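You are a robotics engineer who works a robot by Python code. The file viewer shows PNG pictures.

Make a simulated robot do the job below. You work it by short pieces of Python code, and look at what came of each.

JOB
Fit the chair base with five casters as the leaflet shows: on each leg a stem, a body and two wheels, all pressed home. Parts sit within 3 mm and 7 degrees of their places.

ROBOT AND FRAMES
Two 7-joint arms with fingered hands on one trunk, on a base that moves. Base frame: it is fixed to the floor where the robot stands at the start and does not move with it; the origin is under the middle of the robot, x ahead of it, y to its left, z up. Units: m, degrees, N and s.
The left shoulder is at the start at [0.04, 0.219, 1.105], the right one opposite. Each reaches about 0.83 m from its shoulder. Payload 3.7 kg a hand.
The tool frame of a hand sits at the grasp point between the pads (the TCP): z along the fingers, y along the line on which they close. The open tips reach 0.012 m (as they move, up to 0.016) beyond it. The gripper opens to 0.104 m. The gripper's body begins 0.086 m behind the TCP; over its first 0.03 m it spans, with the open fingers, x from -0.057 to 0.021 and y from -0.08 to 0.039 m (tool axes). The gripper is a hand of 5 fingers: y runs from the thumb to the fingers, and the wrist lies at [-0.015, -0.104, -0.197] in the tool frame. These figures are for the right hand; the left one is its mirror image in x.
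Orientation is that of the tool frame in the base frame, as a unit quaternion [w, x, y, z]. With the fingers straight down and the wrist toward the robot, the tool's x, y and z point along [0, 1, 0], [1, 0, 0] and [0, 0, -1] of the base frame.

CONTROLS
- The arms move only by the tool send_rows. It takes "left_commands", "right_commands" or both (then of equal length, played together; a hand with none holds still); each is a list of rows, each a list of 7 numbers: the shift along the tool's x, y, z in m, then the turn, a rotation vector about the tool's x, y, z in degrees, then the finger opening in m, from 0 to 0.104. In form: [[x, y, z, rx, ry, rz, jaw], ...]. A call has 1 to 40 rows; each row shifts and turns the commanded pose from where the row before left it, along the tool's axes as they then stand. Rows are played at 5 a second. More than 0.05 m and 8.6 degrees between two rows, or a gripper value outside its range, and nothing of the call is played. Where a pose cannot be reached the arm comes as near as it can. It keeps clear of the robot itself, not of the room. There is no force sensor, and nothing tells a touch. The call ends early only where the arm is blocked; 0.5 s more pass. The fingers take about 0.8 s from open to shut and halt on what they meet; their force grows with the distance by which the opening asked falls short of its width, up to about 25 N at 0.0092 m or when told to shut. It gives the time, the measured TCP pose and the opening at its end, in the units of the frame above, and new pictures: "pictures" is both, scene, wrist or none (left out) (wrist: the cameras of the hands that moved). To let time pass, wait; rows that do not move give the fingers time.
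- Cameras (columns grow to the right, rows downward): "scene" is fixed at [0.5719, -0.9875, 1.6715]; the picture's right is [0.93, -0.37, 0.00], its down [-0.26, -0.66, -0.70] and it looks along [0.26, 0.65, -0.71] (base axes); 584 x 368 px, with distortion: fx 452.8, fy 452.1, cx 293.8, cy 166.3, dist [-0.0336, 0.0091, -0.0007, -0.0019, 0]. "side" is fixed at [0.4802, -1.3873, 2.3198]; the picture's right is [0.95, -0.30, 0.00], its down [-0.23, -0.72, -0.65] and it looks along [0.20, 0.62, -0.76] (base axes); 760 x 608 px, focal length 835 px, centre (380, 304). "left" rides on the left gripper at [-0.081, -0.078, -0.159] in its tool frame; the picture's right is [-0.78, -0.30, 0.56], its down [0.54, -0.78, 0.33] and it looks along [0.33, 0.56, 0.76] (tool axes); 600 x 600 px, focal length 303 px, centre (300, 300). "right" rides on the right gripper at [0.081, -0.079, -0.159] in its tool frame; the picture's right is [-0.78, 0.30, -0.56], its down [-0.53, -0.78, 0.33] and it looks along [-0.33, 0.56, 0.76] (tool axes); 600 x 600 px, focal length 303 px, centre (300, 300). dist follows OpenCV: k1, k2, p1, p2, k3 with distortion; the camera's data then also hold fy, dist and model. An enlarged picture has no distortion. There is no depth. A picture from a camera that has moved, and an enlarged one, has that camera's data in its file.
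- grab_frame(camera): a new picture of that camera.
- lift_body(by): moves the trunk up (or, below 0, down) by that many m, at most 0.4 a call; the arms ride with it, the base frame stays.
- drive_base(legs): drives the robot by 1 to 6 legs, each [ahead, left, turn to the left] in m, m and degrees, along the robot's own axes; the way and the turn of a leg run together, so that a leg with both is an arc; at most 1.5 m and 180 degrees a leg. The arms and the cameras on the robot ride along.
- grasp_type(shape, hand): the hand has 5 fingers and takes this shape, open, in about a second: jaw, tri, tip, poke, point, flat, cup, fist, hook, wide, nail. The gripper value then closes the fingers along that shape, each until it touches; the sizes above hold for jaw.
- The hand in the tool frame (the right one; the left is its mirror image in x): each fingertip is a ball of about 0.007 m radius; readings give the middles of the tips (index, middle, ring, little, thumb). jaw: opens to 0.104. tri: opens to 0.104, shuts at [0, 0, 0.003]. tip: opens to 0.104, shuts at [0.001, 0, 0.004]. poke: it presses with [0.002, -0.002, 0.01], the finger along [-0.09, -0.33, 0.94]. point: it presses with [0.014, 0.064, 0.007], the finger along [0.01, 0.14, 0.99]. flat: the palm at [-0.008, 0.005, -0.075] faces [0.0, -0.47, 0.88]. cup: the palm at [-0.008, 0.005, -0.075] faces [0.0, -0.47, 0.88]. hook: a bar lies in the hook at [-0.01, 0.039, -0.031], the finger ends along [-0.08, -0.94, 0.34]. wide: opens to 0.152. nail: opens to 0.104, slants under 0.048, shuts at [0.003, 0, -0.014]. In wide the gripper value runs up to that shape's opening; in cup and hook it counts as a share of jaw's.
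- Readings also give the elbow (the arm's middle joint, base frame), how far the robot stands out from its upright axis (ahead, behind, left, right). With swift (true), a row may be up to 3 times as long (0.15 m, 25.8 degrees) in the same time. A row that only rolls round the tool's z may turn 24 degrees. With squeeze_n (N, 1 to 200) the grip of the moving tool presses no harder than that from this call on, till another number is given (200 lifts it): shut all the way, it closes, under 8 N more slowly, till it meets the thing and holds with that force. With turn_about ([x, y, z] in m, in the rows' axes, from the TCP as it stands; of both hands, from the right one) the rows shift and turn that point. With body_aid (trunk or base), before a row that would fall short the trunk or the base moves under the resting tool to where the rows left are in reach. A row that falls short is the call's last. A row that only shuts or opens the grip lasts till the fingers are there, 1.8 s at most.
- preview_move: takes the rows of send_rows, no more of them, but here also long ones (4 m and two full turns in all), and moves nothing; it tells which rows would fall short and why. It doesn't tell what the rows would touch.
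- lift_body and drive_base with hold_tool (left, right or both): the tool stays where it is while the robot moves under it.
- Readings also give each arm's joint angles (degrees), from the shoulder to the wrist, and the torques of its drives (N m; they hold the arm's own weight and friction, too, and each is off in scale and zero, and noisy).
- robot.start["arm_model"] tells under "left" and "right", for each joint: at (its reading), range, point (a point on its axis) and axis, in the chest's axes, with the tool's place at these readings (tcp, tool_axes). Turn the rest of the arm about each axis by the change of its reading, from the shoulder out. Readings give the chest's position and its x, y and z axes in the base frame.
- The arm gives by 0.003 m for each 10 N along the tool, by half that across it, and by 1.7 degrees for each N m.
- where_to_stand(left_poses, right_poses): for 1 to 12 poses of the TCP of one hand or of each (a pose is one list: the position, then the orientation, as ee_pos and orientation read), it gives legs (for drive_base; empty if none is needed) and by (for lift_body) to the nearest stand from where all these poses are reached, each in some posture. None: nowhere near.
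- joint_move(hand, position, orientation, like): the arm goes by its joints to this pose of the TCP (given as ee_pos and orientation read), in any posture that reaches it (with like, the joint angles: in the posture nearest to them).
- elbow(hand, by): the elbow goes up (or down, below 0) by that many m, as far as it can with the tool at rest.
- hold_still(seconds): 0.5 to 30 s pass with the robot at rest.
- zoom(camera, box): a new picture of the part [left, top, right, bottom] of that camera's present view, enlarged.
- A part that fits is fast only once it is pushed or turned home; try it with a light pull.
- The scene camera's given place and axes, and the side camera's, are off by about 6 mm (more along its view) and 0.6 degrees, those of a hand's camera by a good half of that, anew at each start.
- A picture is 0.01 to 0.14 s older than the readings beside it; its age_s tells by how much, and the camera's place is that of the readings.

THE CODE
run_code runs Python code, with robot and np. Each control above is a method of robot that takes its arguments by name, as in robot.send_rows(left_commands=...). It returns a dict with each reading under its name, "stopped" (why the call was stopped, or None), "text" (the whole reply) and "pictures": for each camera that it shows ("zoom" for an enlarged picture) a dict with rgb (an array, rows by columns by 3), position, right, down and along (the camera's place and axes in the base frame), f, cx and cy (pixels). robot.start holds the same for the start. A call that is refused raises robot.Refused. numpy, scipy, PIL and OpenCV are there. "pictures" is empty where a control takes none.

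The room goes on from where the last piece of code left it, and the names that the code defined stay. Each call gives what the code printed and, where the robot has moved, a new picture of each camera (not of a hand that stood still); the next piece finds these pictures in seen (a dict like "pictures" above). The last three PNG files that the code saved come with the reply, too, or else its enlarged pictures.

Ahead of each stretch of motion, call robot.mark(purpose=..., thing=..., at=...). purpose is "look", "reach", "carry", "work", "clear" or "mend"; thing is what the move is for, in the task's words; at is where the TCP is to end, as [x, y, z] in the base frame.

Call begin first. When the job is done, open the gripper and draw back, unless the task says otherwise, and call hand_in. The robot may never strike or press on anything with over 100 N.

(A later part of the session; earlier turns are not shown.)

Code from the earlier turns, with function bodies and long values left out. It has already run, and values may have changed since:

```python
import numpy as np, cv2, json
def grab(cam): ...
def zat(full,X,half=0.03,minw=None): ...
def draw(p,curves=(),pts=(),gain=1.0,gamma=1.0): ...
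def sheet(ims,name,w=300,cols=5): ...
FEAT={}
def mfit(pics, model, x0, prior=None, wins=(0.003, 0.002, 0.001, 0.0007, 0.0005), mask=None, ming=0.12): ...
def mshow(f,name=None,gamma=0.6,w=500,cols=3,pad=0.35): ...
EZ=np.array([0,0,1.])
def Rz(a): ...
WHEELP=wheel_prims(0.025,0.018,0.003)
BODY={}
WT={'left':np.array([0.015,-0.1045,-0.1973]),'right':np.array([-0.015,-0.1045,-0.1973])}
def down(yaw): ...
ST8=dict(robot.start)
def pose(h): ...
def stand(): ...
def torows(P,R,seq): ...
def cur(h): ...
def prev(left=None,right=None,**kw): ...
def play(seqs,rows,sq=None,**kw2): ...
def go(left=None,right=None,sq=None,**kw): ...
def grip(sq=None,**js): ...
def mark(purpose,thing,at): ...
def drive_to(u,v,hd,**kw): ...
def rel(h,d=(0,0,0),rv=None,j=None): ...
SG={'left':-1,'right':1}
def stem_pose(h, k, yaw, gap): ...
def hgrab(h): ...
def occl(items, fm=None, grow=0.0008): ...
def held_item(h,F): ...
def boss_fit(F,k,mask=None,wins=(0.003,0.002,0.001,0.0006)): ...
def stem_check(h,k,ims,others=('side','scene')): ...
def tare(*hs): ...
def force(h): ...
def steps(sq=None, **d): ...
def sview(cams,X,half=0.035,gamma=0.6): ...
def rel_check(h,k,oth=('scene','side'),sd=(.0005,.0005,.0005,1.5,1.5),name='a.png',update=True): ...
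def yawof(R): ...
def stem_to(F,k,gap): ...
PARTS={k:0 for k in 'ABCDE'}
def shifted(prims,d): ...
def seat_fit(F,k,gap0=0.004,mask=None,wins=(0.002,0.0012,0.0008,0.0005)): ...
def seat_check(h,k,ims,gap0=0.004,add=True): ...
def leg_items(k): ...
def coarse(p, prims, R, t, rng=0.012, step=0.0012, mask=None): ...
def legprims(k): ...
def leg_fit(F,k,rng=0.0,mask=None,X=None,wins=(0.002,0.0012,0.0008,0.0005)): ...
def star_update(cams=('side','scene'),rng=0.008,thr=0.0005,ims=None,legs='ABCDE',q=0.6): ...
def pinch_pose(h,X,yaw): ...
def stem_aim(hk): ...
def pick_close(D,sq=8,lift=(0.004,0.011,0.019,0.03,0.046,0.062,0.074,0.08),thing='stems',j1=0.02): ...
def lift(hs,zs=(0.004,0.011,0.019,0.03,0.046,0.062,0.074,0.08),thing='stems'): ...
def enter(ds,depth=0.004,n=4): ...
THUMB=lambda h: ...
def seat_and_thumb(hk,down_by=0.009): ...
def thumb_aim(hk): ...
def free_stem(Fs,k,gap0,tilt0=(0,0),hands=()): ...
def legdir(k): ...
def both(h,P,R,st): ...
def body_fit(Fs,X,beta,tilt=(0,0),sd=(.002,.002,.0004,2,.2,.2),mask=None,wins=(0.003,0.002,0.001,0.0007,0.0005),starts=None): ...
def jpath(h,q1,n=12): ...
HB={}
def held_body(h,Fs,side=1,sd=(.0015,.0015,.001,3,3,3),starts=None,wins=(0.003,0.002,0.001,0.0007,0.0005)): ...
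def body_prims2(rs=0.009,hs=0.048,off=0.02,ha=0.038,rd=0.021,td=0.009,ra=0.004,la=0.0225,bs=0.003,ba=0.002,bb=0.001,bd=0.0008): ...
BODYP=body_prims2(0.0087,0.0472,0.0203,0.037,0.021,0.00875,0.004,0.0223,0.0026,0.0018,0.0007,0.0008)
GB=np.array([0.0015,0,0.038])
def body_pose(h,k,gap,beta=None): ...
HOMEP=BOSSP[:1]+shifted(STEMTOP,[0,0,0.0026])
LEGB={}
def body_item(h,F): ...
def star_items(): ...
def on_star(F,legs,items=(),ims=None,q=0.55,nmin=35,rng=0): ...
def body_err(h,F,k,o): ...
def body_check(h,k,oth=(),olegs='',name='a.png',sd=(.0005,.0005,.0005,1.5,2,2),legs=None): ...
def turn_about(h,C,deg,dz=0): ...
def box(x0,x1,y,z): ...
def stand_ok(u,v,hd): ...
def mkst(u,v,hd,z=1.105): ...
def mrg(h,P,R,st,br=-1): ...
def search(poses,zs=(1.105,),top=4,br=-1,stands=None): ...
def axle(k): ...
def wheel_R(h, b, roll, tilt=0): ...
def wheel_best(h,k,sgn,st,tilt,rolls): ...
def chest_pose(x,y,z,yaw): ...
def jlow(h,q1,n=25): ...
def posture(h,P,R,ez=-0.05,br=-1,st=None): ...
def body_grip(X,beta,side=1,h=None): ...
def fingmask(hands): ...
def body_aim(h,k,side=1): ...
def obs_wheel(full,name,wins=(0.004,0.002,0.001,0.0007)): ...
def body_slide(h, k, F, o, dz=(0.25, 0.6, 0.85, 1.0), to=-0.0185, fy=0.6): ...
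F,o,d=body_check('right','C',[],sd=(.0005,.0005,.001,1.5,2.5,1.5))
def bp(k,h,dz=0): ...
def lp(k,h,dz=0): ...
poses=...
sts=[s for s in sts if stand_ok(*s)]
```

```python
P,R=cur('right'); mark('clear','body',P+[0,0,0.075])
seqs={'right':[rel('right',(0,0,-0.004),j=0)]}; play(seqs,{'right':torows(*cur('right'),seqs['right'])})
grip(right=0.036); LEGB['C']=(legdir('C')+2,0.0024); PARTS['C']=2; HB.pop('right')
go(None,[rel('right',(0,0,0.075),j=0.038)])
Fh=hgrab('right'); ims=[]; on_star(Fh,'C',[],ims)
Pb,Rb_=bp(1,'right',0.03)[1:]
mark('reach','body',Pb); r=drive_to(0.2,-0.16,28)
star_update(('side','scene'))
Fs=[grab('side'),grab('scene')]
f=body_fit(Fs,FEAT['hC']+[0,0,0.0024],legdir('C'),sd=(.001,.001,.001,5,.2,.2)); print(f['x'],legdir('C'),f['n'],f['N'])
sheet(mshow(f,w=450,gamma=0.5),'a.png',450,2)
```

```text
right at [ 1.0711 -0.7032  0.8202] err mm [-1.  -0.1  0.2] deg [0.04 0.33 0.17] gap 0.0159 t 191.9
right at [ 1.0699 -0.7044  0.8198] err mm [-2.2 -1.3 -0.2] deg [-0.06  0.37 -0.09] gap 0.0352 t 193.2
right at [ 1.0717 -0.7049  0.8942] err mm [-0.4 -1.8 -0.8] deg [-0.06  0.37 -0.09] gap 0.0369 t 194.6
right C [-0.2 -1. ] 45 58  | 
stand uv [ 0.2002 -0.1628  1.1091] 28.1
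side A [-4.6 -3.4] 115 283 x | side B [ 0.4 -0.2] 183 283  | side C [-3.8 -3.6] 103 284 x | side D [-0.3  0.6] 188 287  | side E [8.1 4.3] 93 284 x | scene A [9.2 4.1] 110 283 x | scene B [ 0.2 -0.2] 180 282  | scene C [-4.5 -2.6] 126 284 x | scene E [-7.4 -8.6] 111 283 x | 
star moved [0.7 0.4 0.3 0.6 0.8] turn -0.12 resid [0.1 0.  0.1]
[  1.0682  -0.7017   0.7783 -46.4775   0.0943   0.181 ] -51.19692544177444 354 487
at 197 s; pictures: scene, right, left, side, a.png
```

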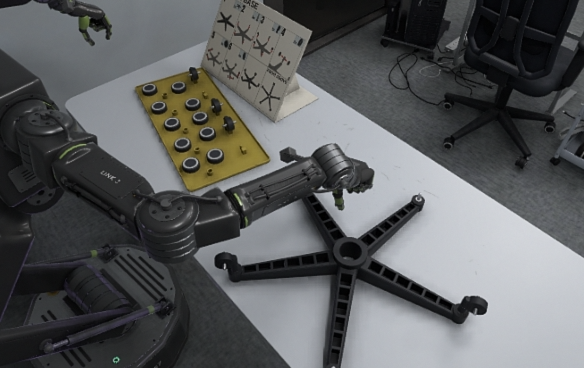

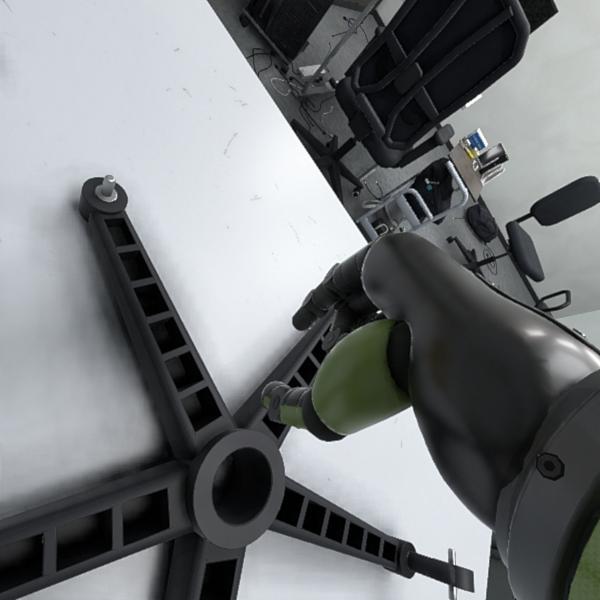

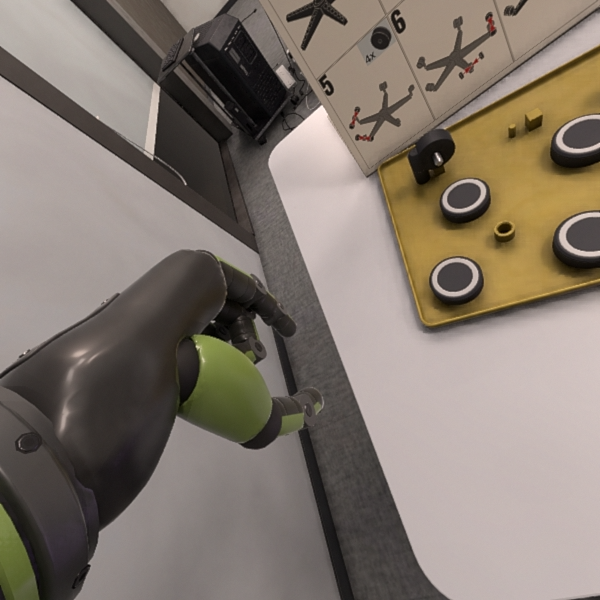

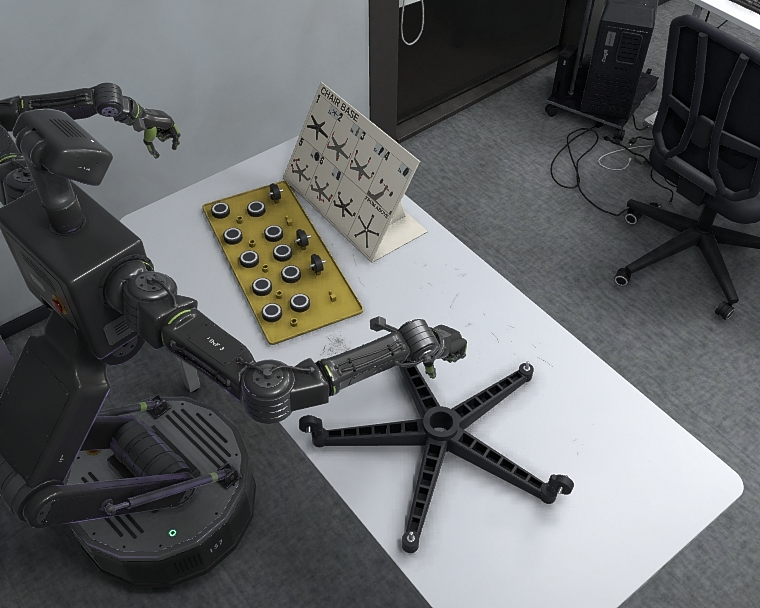

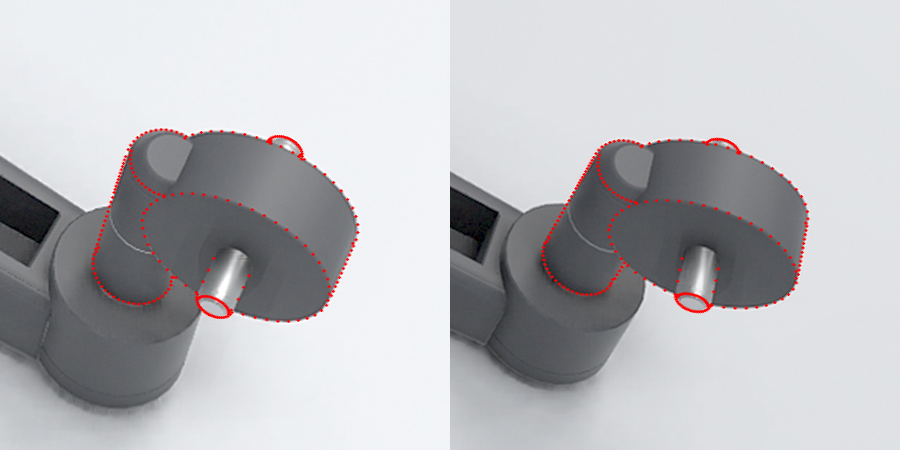

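```python
LEGB['C']=(-46.5,0.0024)
print(GB,SG,WT)
```

```text
[0.0015 0.     0.038 ] {'left': -1, 'right': 1} {'left': array([ 0.015 , -0.1045, -0.1973]), 'right': array([-0.015 , -0.1045, -0.1973])}
at 197 s; pictures: none, as the robot has not moved
```

```python
def xf(prims,R,t): return [{**q,'c':R@q['c']+t,'a':R@q['a']} for q in prims]
WON={}   # (leg, side) -> distance of the wheel's ring face from the body's mid plane
def wheel_on(k,s,dist=None):
    C,a=axle(k); z=s*a; x=np.cross(EZ,z); R=np.array([x,np.cross(z,x),z]).T
    return (WHEELP,R,C+z*(WON[(k,s)] if dist is None else dist))
def full_prims(k):
    P=[HOMEP[0]]+xf(BODYP,Rz(LEGB[k][0]),np.array([0,0,LEGB[k][1]]))
    for s in(-1,1):
        if (k,s) in WON: w,R,t=wheel_on(k,s); P+=xf(w,R,t-FEAT['h'+k])
    return P
def star_items():
    return [(BODYP,Rz(b[0]),FEAT['h'+k]+[0,0,b[1]]) for k,b in LEGB.items()]+[wheel_on(*ks) for ks in WON]
_leg_fit0=leg_fit
def leg_fit(F,k,rng=0.0,mask=None,X=None,wins=(0.002,0.0012,0.0008,0.0005)):
    if k not in LEGB: return _leg_fit0(F,k,rng,mask,X,wins)
    X=FEAT['h'+k] if X is None else X; p=zat(F,X+Rz(LEGB[k][0])@[0.012,0,0.025],0.05+rng); pr=full_prims(k)
    if p is None: return None
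    if rng: X=coarse(p,pr,np.eye(3),X,rng)
    return mfit([p],lambda x:(pr,np.eye(3),np.r_[x,X[2]]),X[:2],[.003,.003],mask=mask,wins=wins,ming=0.06)
Fs=[grab('side'),grab('scene')]
for k in 'CE':
    f=body_fit(Fs,FEAT['h'+k]+[0,0,0.0024],LEGB[k][0],sd=(.001,.001,.001,5,.2,.2)); print(k,((f['x'][:3]-FEAT['h'+k])*1000).round(1),f['x'][3],legdir(k),f['n'],f['N'])
ims=[]; star_update(('side','scene'),rng=0.004,ims=ims,q=0.5); sheet(ims,'a.png',250,5)
Pb,Rb_=bp(1,'right',0.022)[1:]
Rr=[(np.array([0.80,-0.12,0.895]),down(15),0.038),(Pb+[0,-0.01,0.05],Rb_,0.038),(Pb,Rb_,0.038)]
print(cur('right')[0],Pb); prev(None,Rr,dec=6)
```

```text
C [ 0.1 -0.1  2.1] -46.530934923904134 -51.19692544177444 359 488
E [-0.   0.   1.6] 165.28199315741506 164.81256487250923 330 480
side A [-5.2 -3.6] 108 283 x | side B [-0.  -0.1] 178 283  | side C [-0.  -0.3] 221 301  | side D [0. 0.] 185 287  | side E [-0.1 -0.8] 193 301  | scene A [3.7 3.1] 108 283 x | scene B [-0.1  0. ] 181 282  | scene C [-0.1 -0.1] 204 300  | scene E [-0.1 -0.9] 194 297  | 
star moved [0.5 0.2 0.2 0.5 0.6] turn 0.05 resid [0.2 0.1 0.5 0.3 0.1 0.2 0.3]
[ 0.9254 -0.4142  0.8926] [0.7723 0.0718 0.8097]
18 rows: every row is in reach
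right fingertips at the last pose, as now bent (base frame): [[0.797, 0.076, 0.805], [0.769, 0.063, 0.856], [0.769, 0.046, 0.864], [0.768, 0.035, 0.871], [0.745, 0.068, 0.806]]
at 197 s; pictures: scene, side, a.png
```

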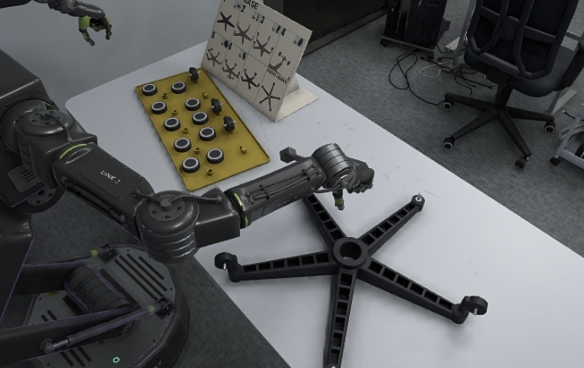

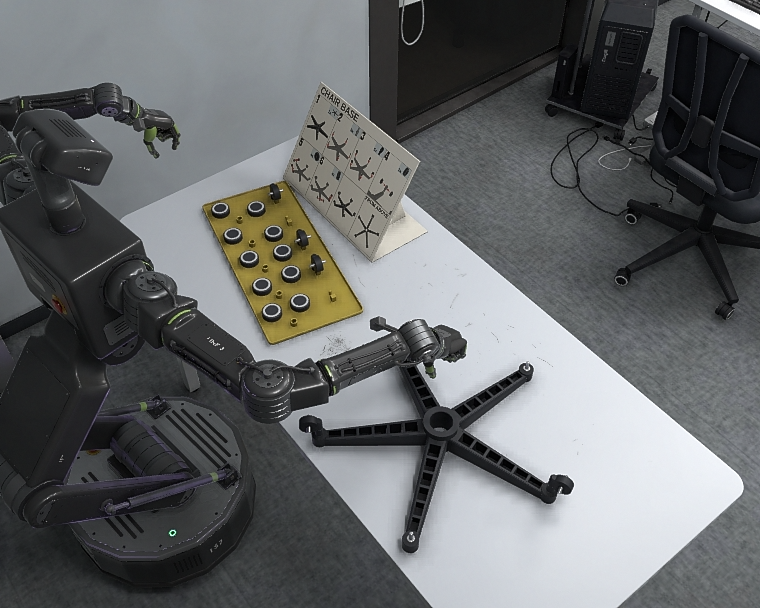

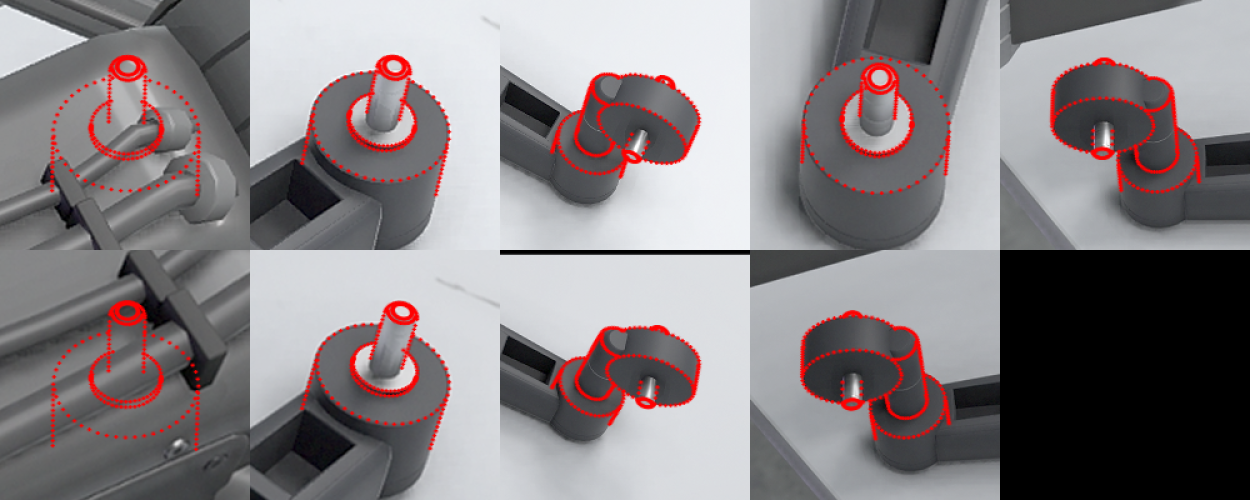

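```python
LEGB['E']=(165.3,0.002); LEGB['C']=(-46.5,0.002)
mark('reach','body',Pb-[0,0,0.022]); go(None,Rr,dec=6)
d,f=body_aim('right',1); mshow(f,'a.png',cols=1)
```

```text
right at [0.7722 0.0714 0.8096] err mm [-0.1 -0.4 -0.1] deg [-0.5   0.13 -0.21] gap 0.0369 t 201.6
right wf0(1.4,-0.6) wf1(1.4,-0.4) wf2(1.5,-0.2)
right [  0.7723   0.0743   0.7462 -81.9752   0.0297   0.0316] [0.1 0.4 0.1] 108 156 move [  0.9   1.4 -21.3] yaw 0.1
at 202 s; pictures: scene, right, left, side, a.png
```

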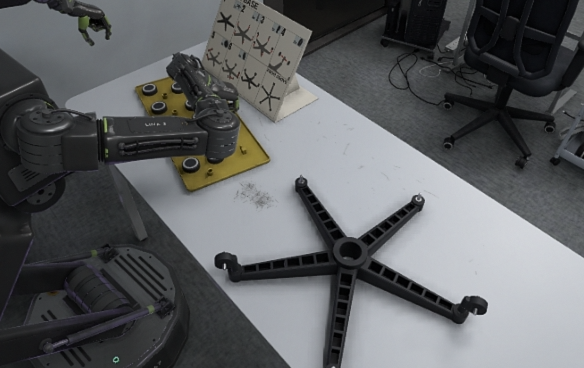

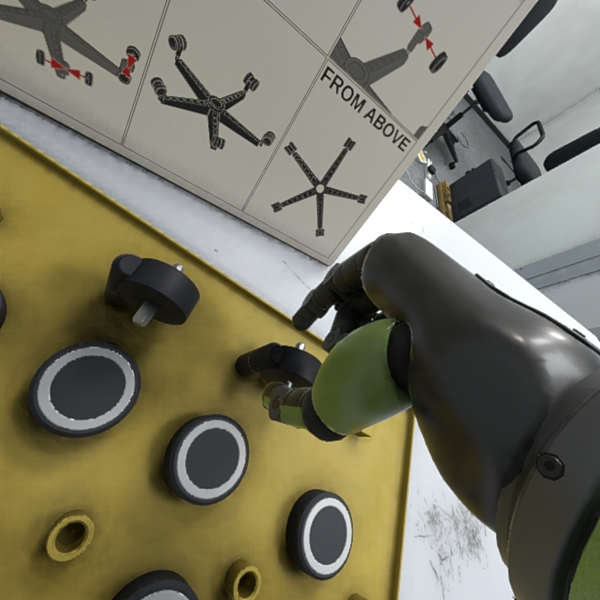

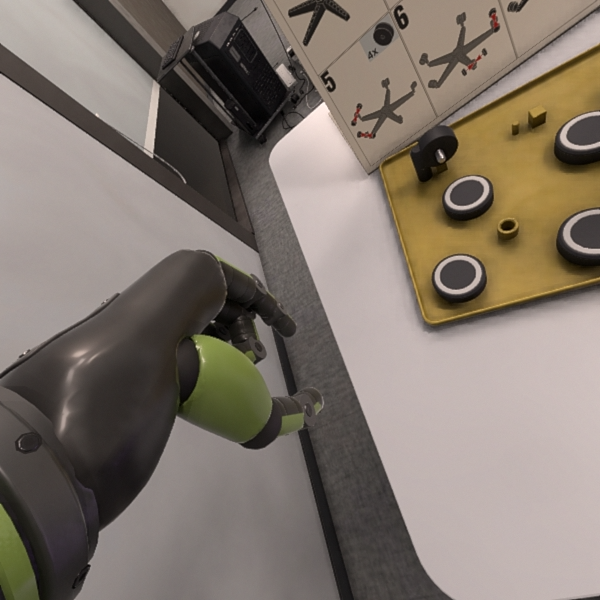

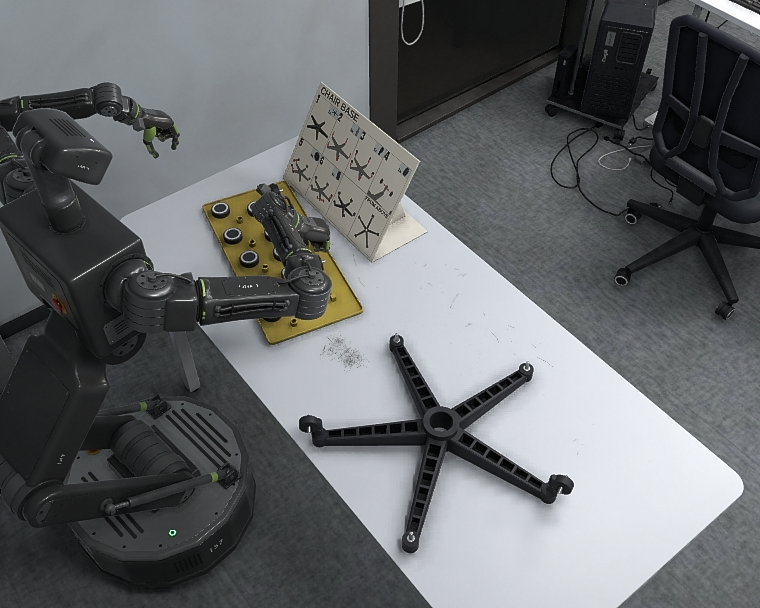

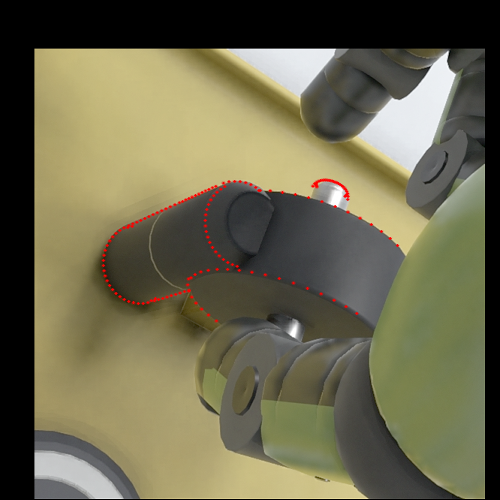

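```python
GB=np.array([0.0028,0,0.038]); d=d+Rz(-82)@[0.0013,0,0]
def body_take(D):
    fr=(0.2,0.55,0.85,1.0,1.0); js=(0.037,0.035,0.032,0.028,0.024)
    seqs={h:[rel(h,np.r_[D[h][:2]*min(1,t*1.8),D[h][2]*t],j=j) for t,j in zip(fr,js)]+[rel(h,D[h],j=0)] for h in D}
    r=play(seqs,{h:torows(*cur(h),seqs[h]) for h in seqs},sq=12)
    for h in D: print(h,((np.array(r[h+'_fingertips'])[[0,4]])*1000).round(1).tolist())
body_take({'right':d})
o,f=held_body('right',[hgrab('right')]); mshow(f,'a.png',cols=1)
```

```text
right at [0.7728 0.0708 0.7872] err mm [-0.5 -1.2 -1.2] deg [-0.5   0.13 -0.21] gap 0.0138 t 204.3
right [[0.7, 12.7, 4.4], [-0.2, -13.3, 3.2]]
right shift [ 1.3 -0.   0.4] roll,pitch,yaw [-1.1  2.4  0.6] socket in tool [ 5.   0.5 41. ] up [ 0.029 -0.031  0.999] 83 107
at 205 s; pictures: scene, right, side, a.png
```

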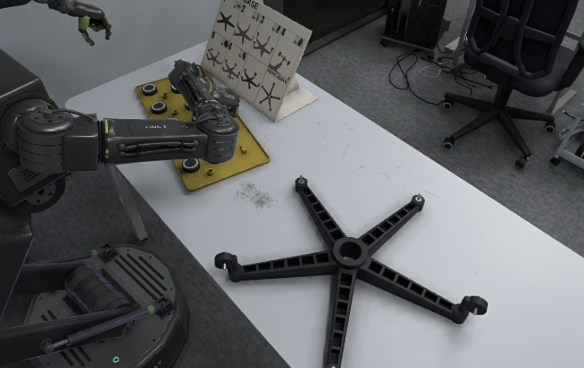

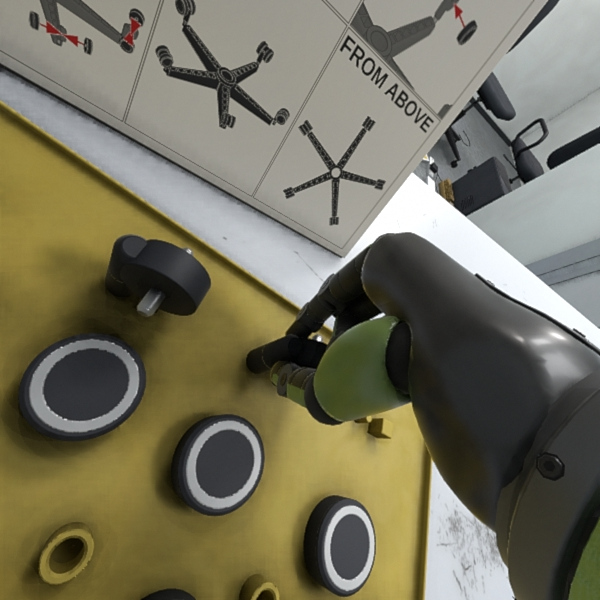

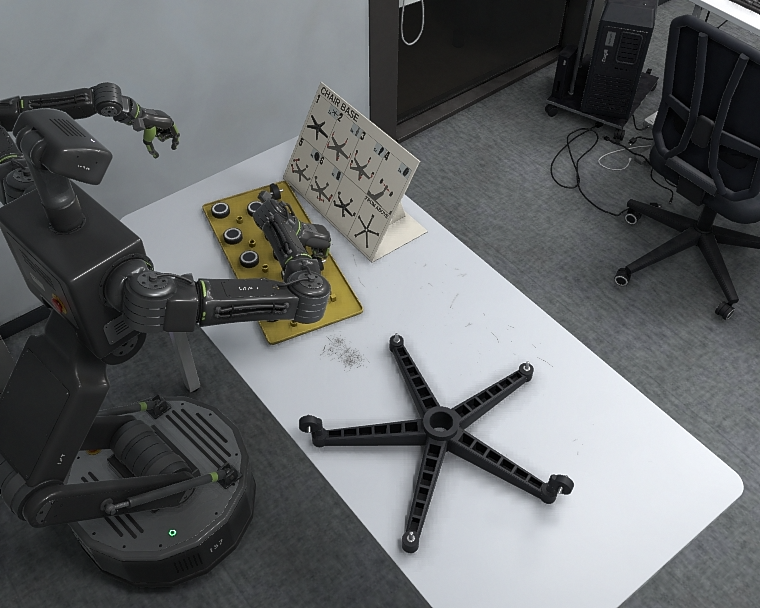

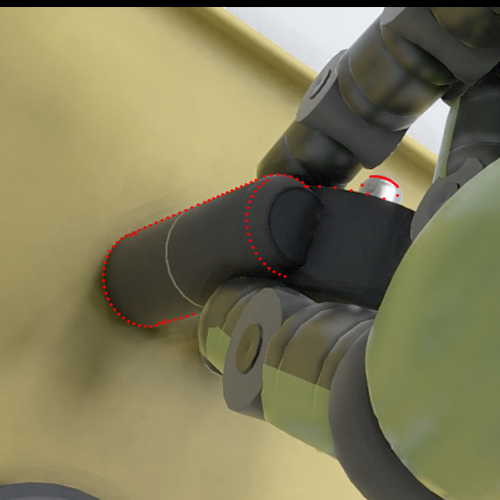

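```python
def lift2(hs,zs=(0.004,0.011,0.019,0.03,0.046,0.062,0.074,0.08),thing='body',sq=25):
    mark('carry',thing,cur(hs[-1])[0]+[0,0,zs[-1]])
    seqs={h:[rel(h,(0,0,z),j=0) for z in zs] for h in hs}
    return play(seqs,{h:torows(*cur(h),seqs[h]) for h in seqs},sq=sq)
HB['right']=o
lift2(['right'],zs=(0.003,0.009,0.018,0.03,0.048,0.07,0.09,0.102,0.106))
print(np.array(ST8['right_fingertips'])[[0,4]]*1000)
o,f=held_body('right',[hgrab('right')],sd=(.001,.001,.001,2,3,3)); mshow(f,'a.png',cols=1); HB['right']=o
Pr,Rr_=body_pose('right','D',0.005); y=yawof(Rr_); print(Pr,y)
Rr=[(np.array([0.80,-0.30,0.90]),down(-10),0),(Pr+[0.004,0.05,0.045],Rr_,0),(Pr+[0,0,0.022],Rr_,0),(Pr,Rr_,0)]
prev(None,Rr,dec=6)
```

```text
right at [0.7724 0.0736 0.8935] err mm [-0.9  1.6 -0.9] deg [-0.5   0.13 -0.21] gap 0.0109 t 207.2
[[  0.7  12.7   4.4]
 [  0.3 -11.8   2. ]]
right shift [0.2 0.9 0.6] roll,pitch,yaw [-1.8  0.7 -0.5] socket in tool [ 6.2 -0.2 40.3] up [ 0.059 -0.04   0.997] 83 108
[ 0.757  -0.7189  0.8455] -33.286286968428406
24 rows: every row is in reach
right fingertips at the last pose, as now bent (base frame): [[0.768, -0.725, 0.845], [0.75, -0.72, 0.907], [0.738, -0.732, 0.914], [0.731, -0.741, 0.92], [0.746, -0.712, 0.846]]
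at 207 s; pictures: scene, right, side, a.png
```

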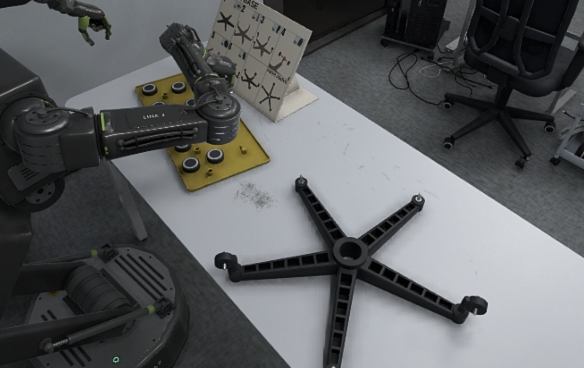

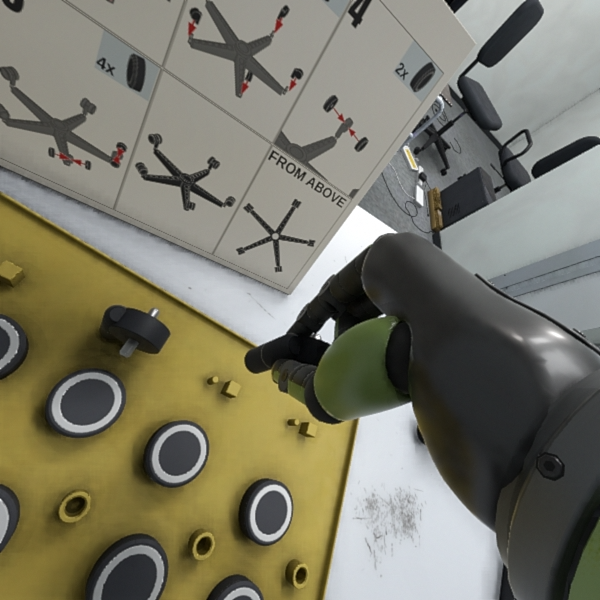

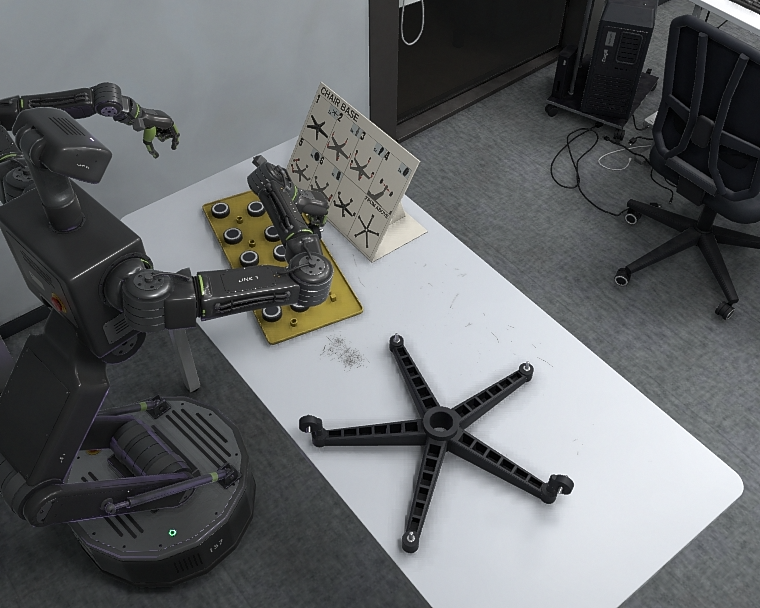

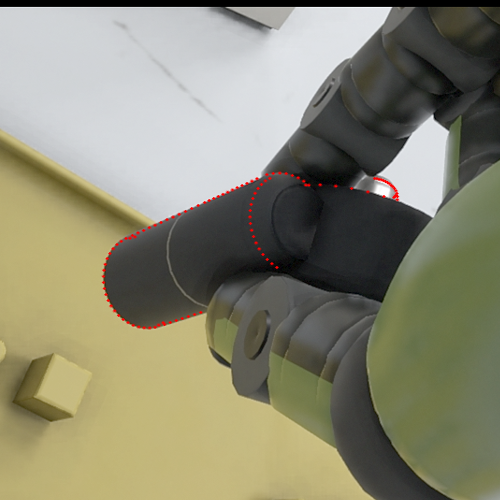

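```python
P,R=pose('right')
ims=[]
for c in ['right','left','side','scene']:
    p=zat(grab(c),P+R@[0.0,0,0.012],0.04)
    if p is not None: ims.append(draw(p,gamma=0.45))
sheet(ims,'a.png',700,2); print(ST8['right_finger_gap'],np.array(ST8['right_fingertips'])*1000)
```

```text
0.0109 [[  0.7  12.7   4.4]
 [ -8.1  -1.5 -59.7]
 [-24.8  -5.  -65.1]
 [-37.2  -5.2 -70.1]
 [  0.3 -11.8   2. ]]
at 207 s; pictures: a.png
```

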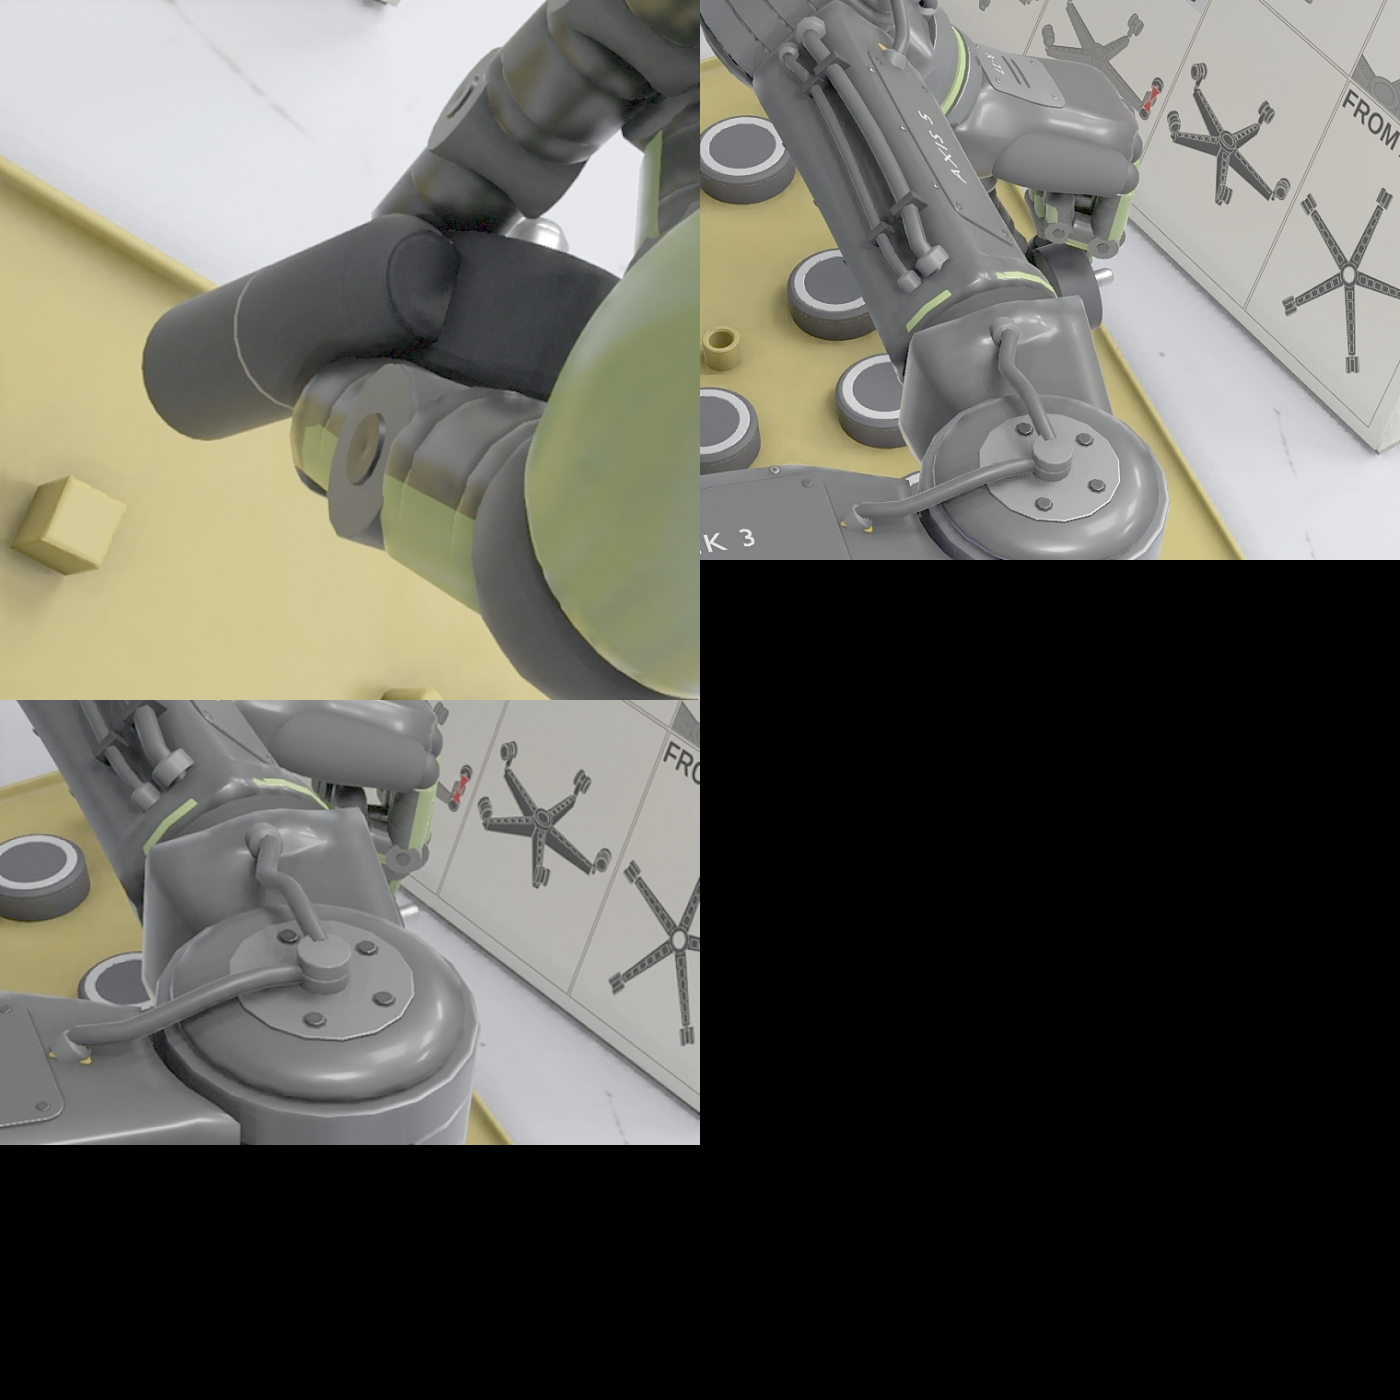

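```python
mark('carry','body',Pr); r=go(None,Rr,dec=6)
F,o,d=body_check('right','D',['side'],sd=(.0007,.0007,.0007,2,3,4))
```

```text
right at [ 0.7563 -0.7185  0.847 ] err mm [-0.7  0.4  1.5] deg [-0.33 -0.17  0.04] gap 0.0106 t 213.1
right D [ 0.  -0.4] 116 167  | 
right shift [-0.1  1.2  1. ] roll,pitch,yaw [0.5 0.3 0.2] socket in tool [ 7.3 -0.6 39.2] up [-0.014  0.006  1.   ] 199 314
right D socket - pin top [0.4 0.3 7. ] up [-0.014  0.006  1.   ] yaw off 0.3
at 213 s; pictures: scene, right, side, a.png
```

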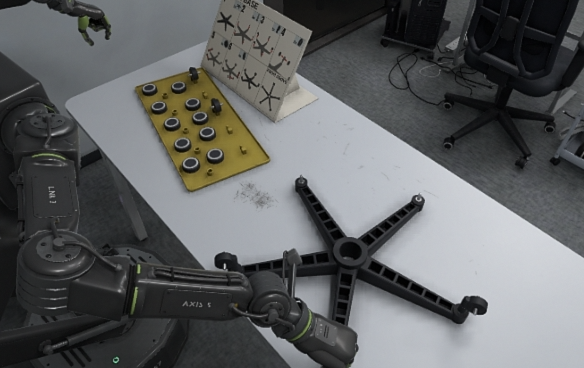

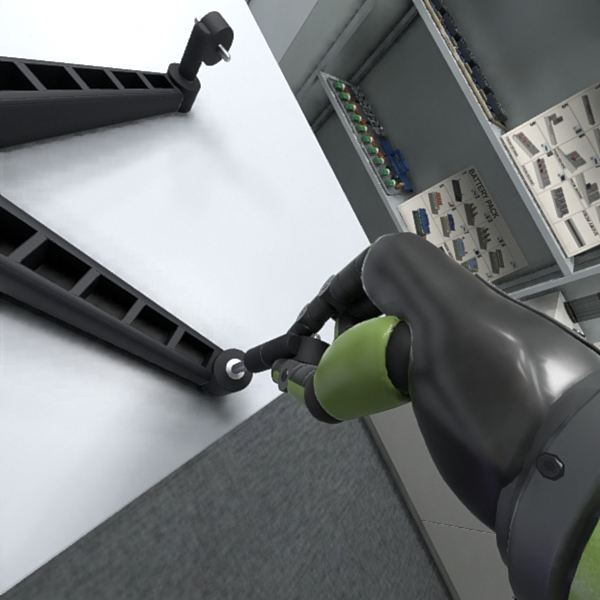

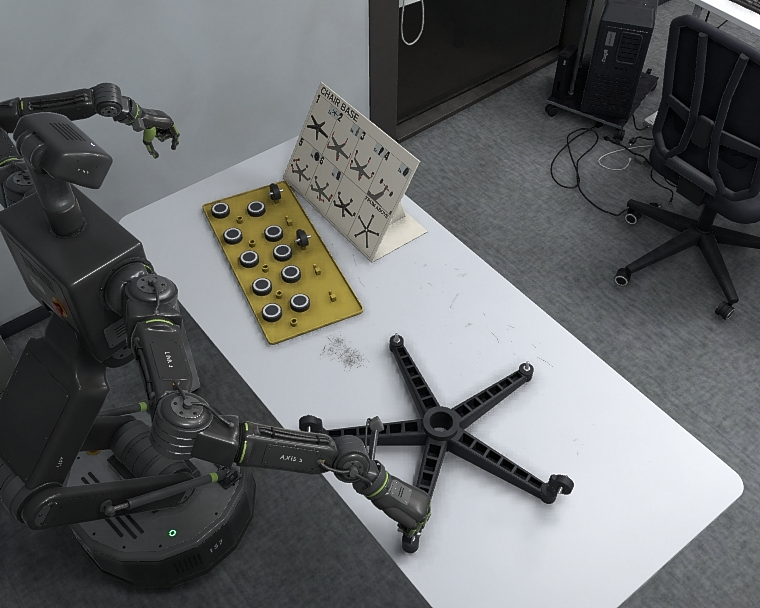

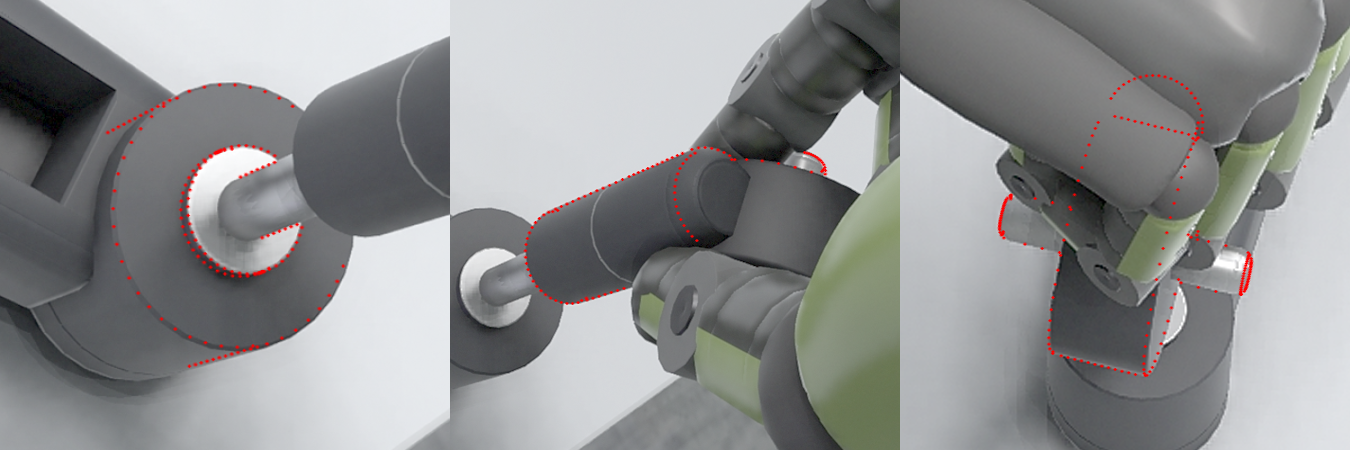

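```python
HB['right']=o
mark('work','body',cur('right')[0]-[0,0,0.028]); enter({'right':d},depth=0.005)
F,o,d=body_check('right','D',['side'],sd=(.0007,.0007,.0007,2,3,4))
```

```text
right at [ 0.7569 -0.7185  0.8357] err mm [0.3 0.8 2.2] deg [-0.12 -0.32 -0.01] gap 0.0108 t 214.4
{'right': array([-0.8, -0.1, -0.2])}
right D [0.4 1.1] 94 142  | 
right shift [-0.2 -0.2 -0.2] roll,pitch,yaw [0.5 0.9 0.9] socket in tool [ 7.6 -0.3 39.4] up [-0.031 -0.003  1.   ] 200 298
right D socket - pin top [ 0.   0.2 -3.4] up [-0.031 -0.003  1.   ] yaw off 1.2
at 214 s; pictures: scene, right, side, a.png
```

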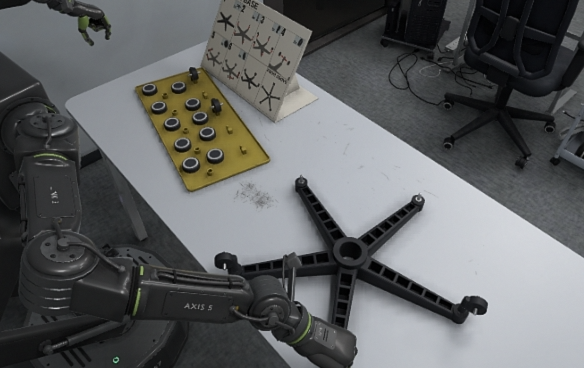

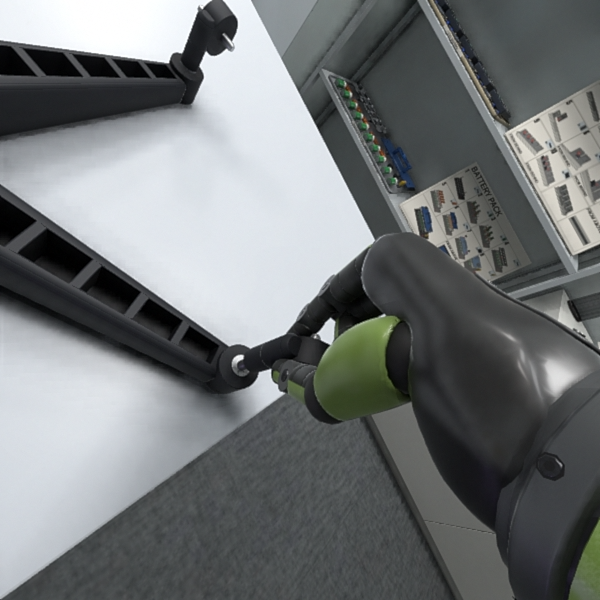

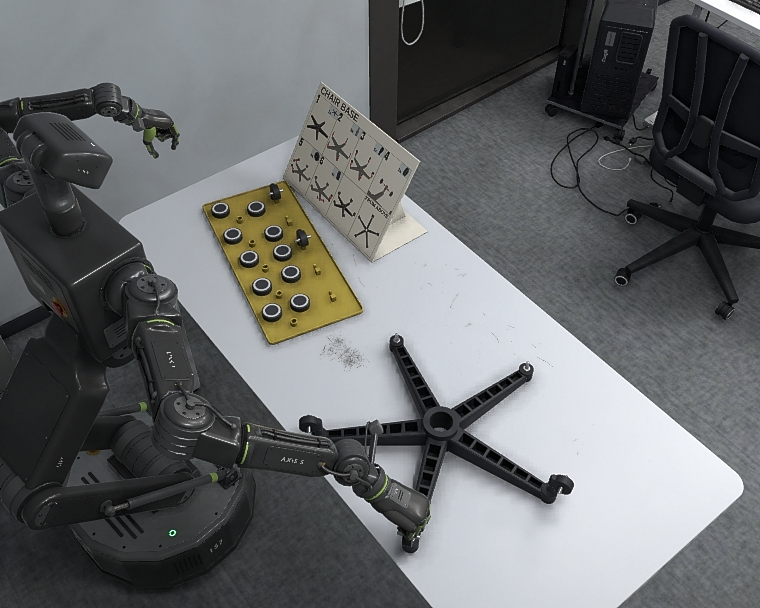

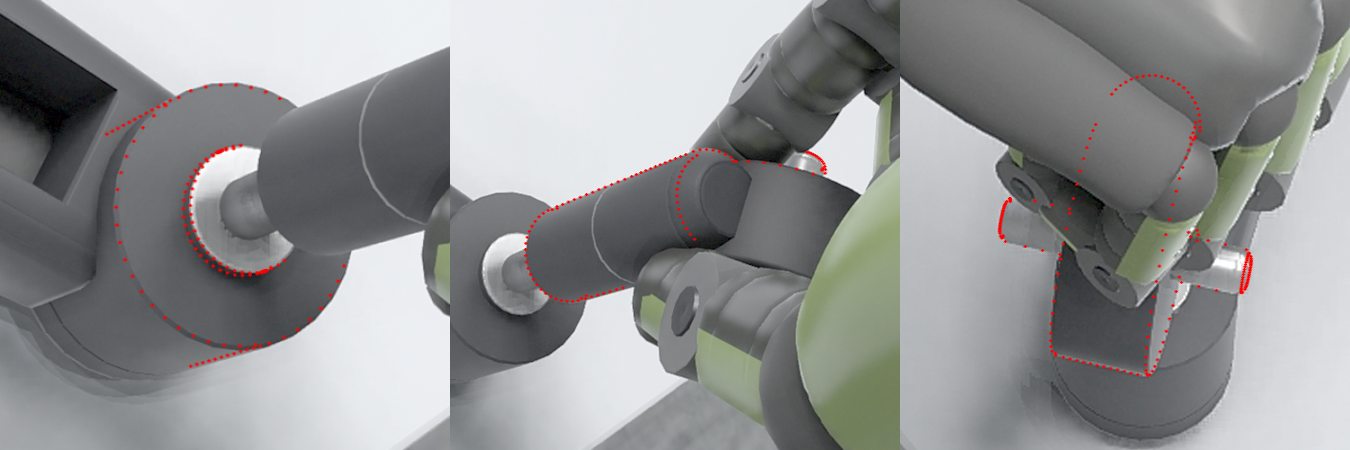

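```python
HB['right']=o
body_slide('right','D',F,o,fy=1.5)
F,o,d=body_check('right','D',['side'],sd=(.0007,.0007,.0007,2,3,4))
```

```text
slide [  0.7  -0.  -15. ] yaw -1.8700825501909435
right at [ 0.758  -0.719   0.8224] err mm [0.6 0.3 3.9] deg [-0.33  0.28  0.04] gap 0.0108 t 215.4
[ 0.5 -1.2 -1.5]
right D [ 0.9 -0.1] 52 74  | 
right shift [-0.2  0.5  0.4] roll,pitch,yaw [ 0.1  1.  -0.1] socket in tool [ 8.6 -0.7 38.9] up [-0.034 -0.013  0.999] 190 298
right D socket - pin top [  0.7   0.8 -17.5] up [-0.034 -0.013  0.999] yaw off -0.7
at 215 s; pictures: scene, right, side, a.png
```

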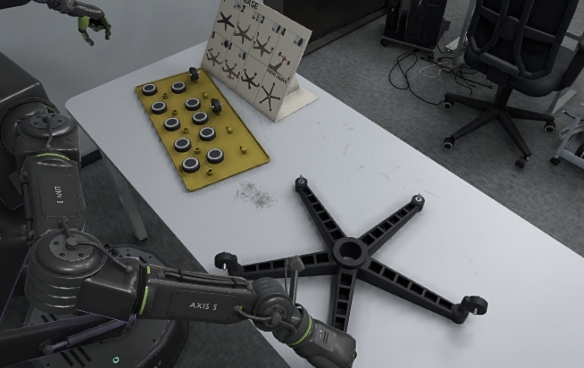

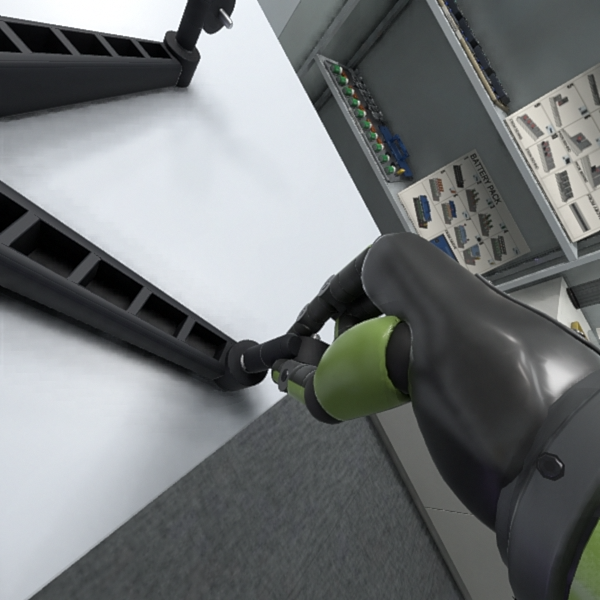

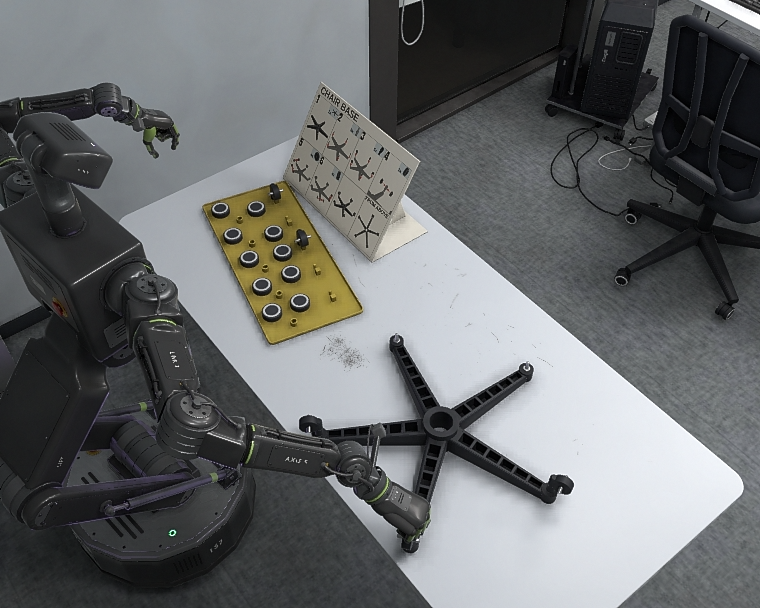

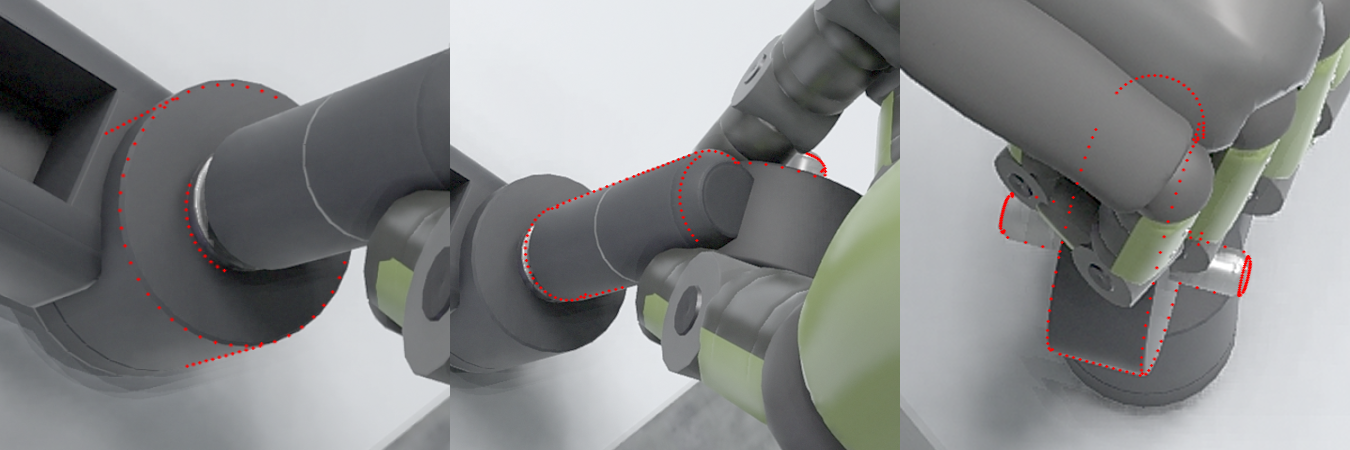

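```python
HB['right']=o
steps(sq=25,right=[[0,0,-z] for z in(0.003,0.006,0.009,0.012,0.012)])
F,o,d=body_check('right','D',['side'],sd=(.0007,.0007,.001,2,3,4))
```

```text
right at [ 0.7571 -0.7192  0.8174] err mm [-0.3  0.1 10.9] deg [-0.52 -0.35 -0.09] gap 0.0111 t 216.5
{'right': array([  2.6,  -2.1, -20.7])}
right D [ 0.3 -0.3] 42 60  | 
right shift [-0.2 -0.4  1.4] roll,pitch,yaw [-1.2 -0.7  0. ] socket in tool [ 7.6 -1.4 37.5] up [-0.017 -0.012  1.   ] 184 296
right D socket - pin top [  0.2   0.7 -21. ] up [-0.017 -0.012  1.   ] yaw off -0.9
at 217 s; pictures: scene, right, side, a.png
```

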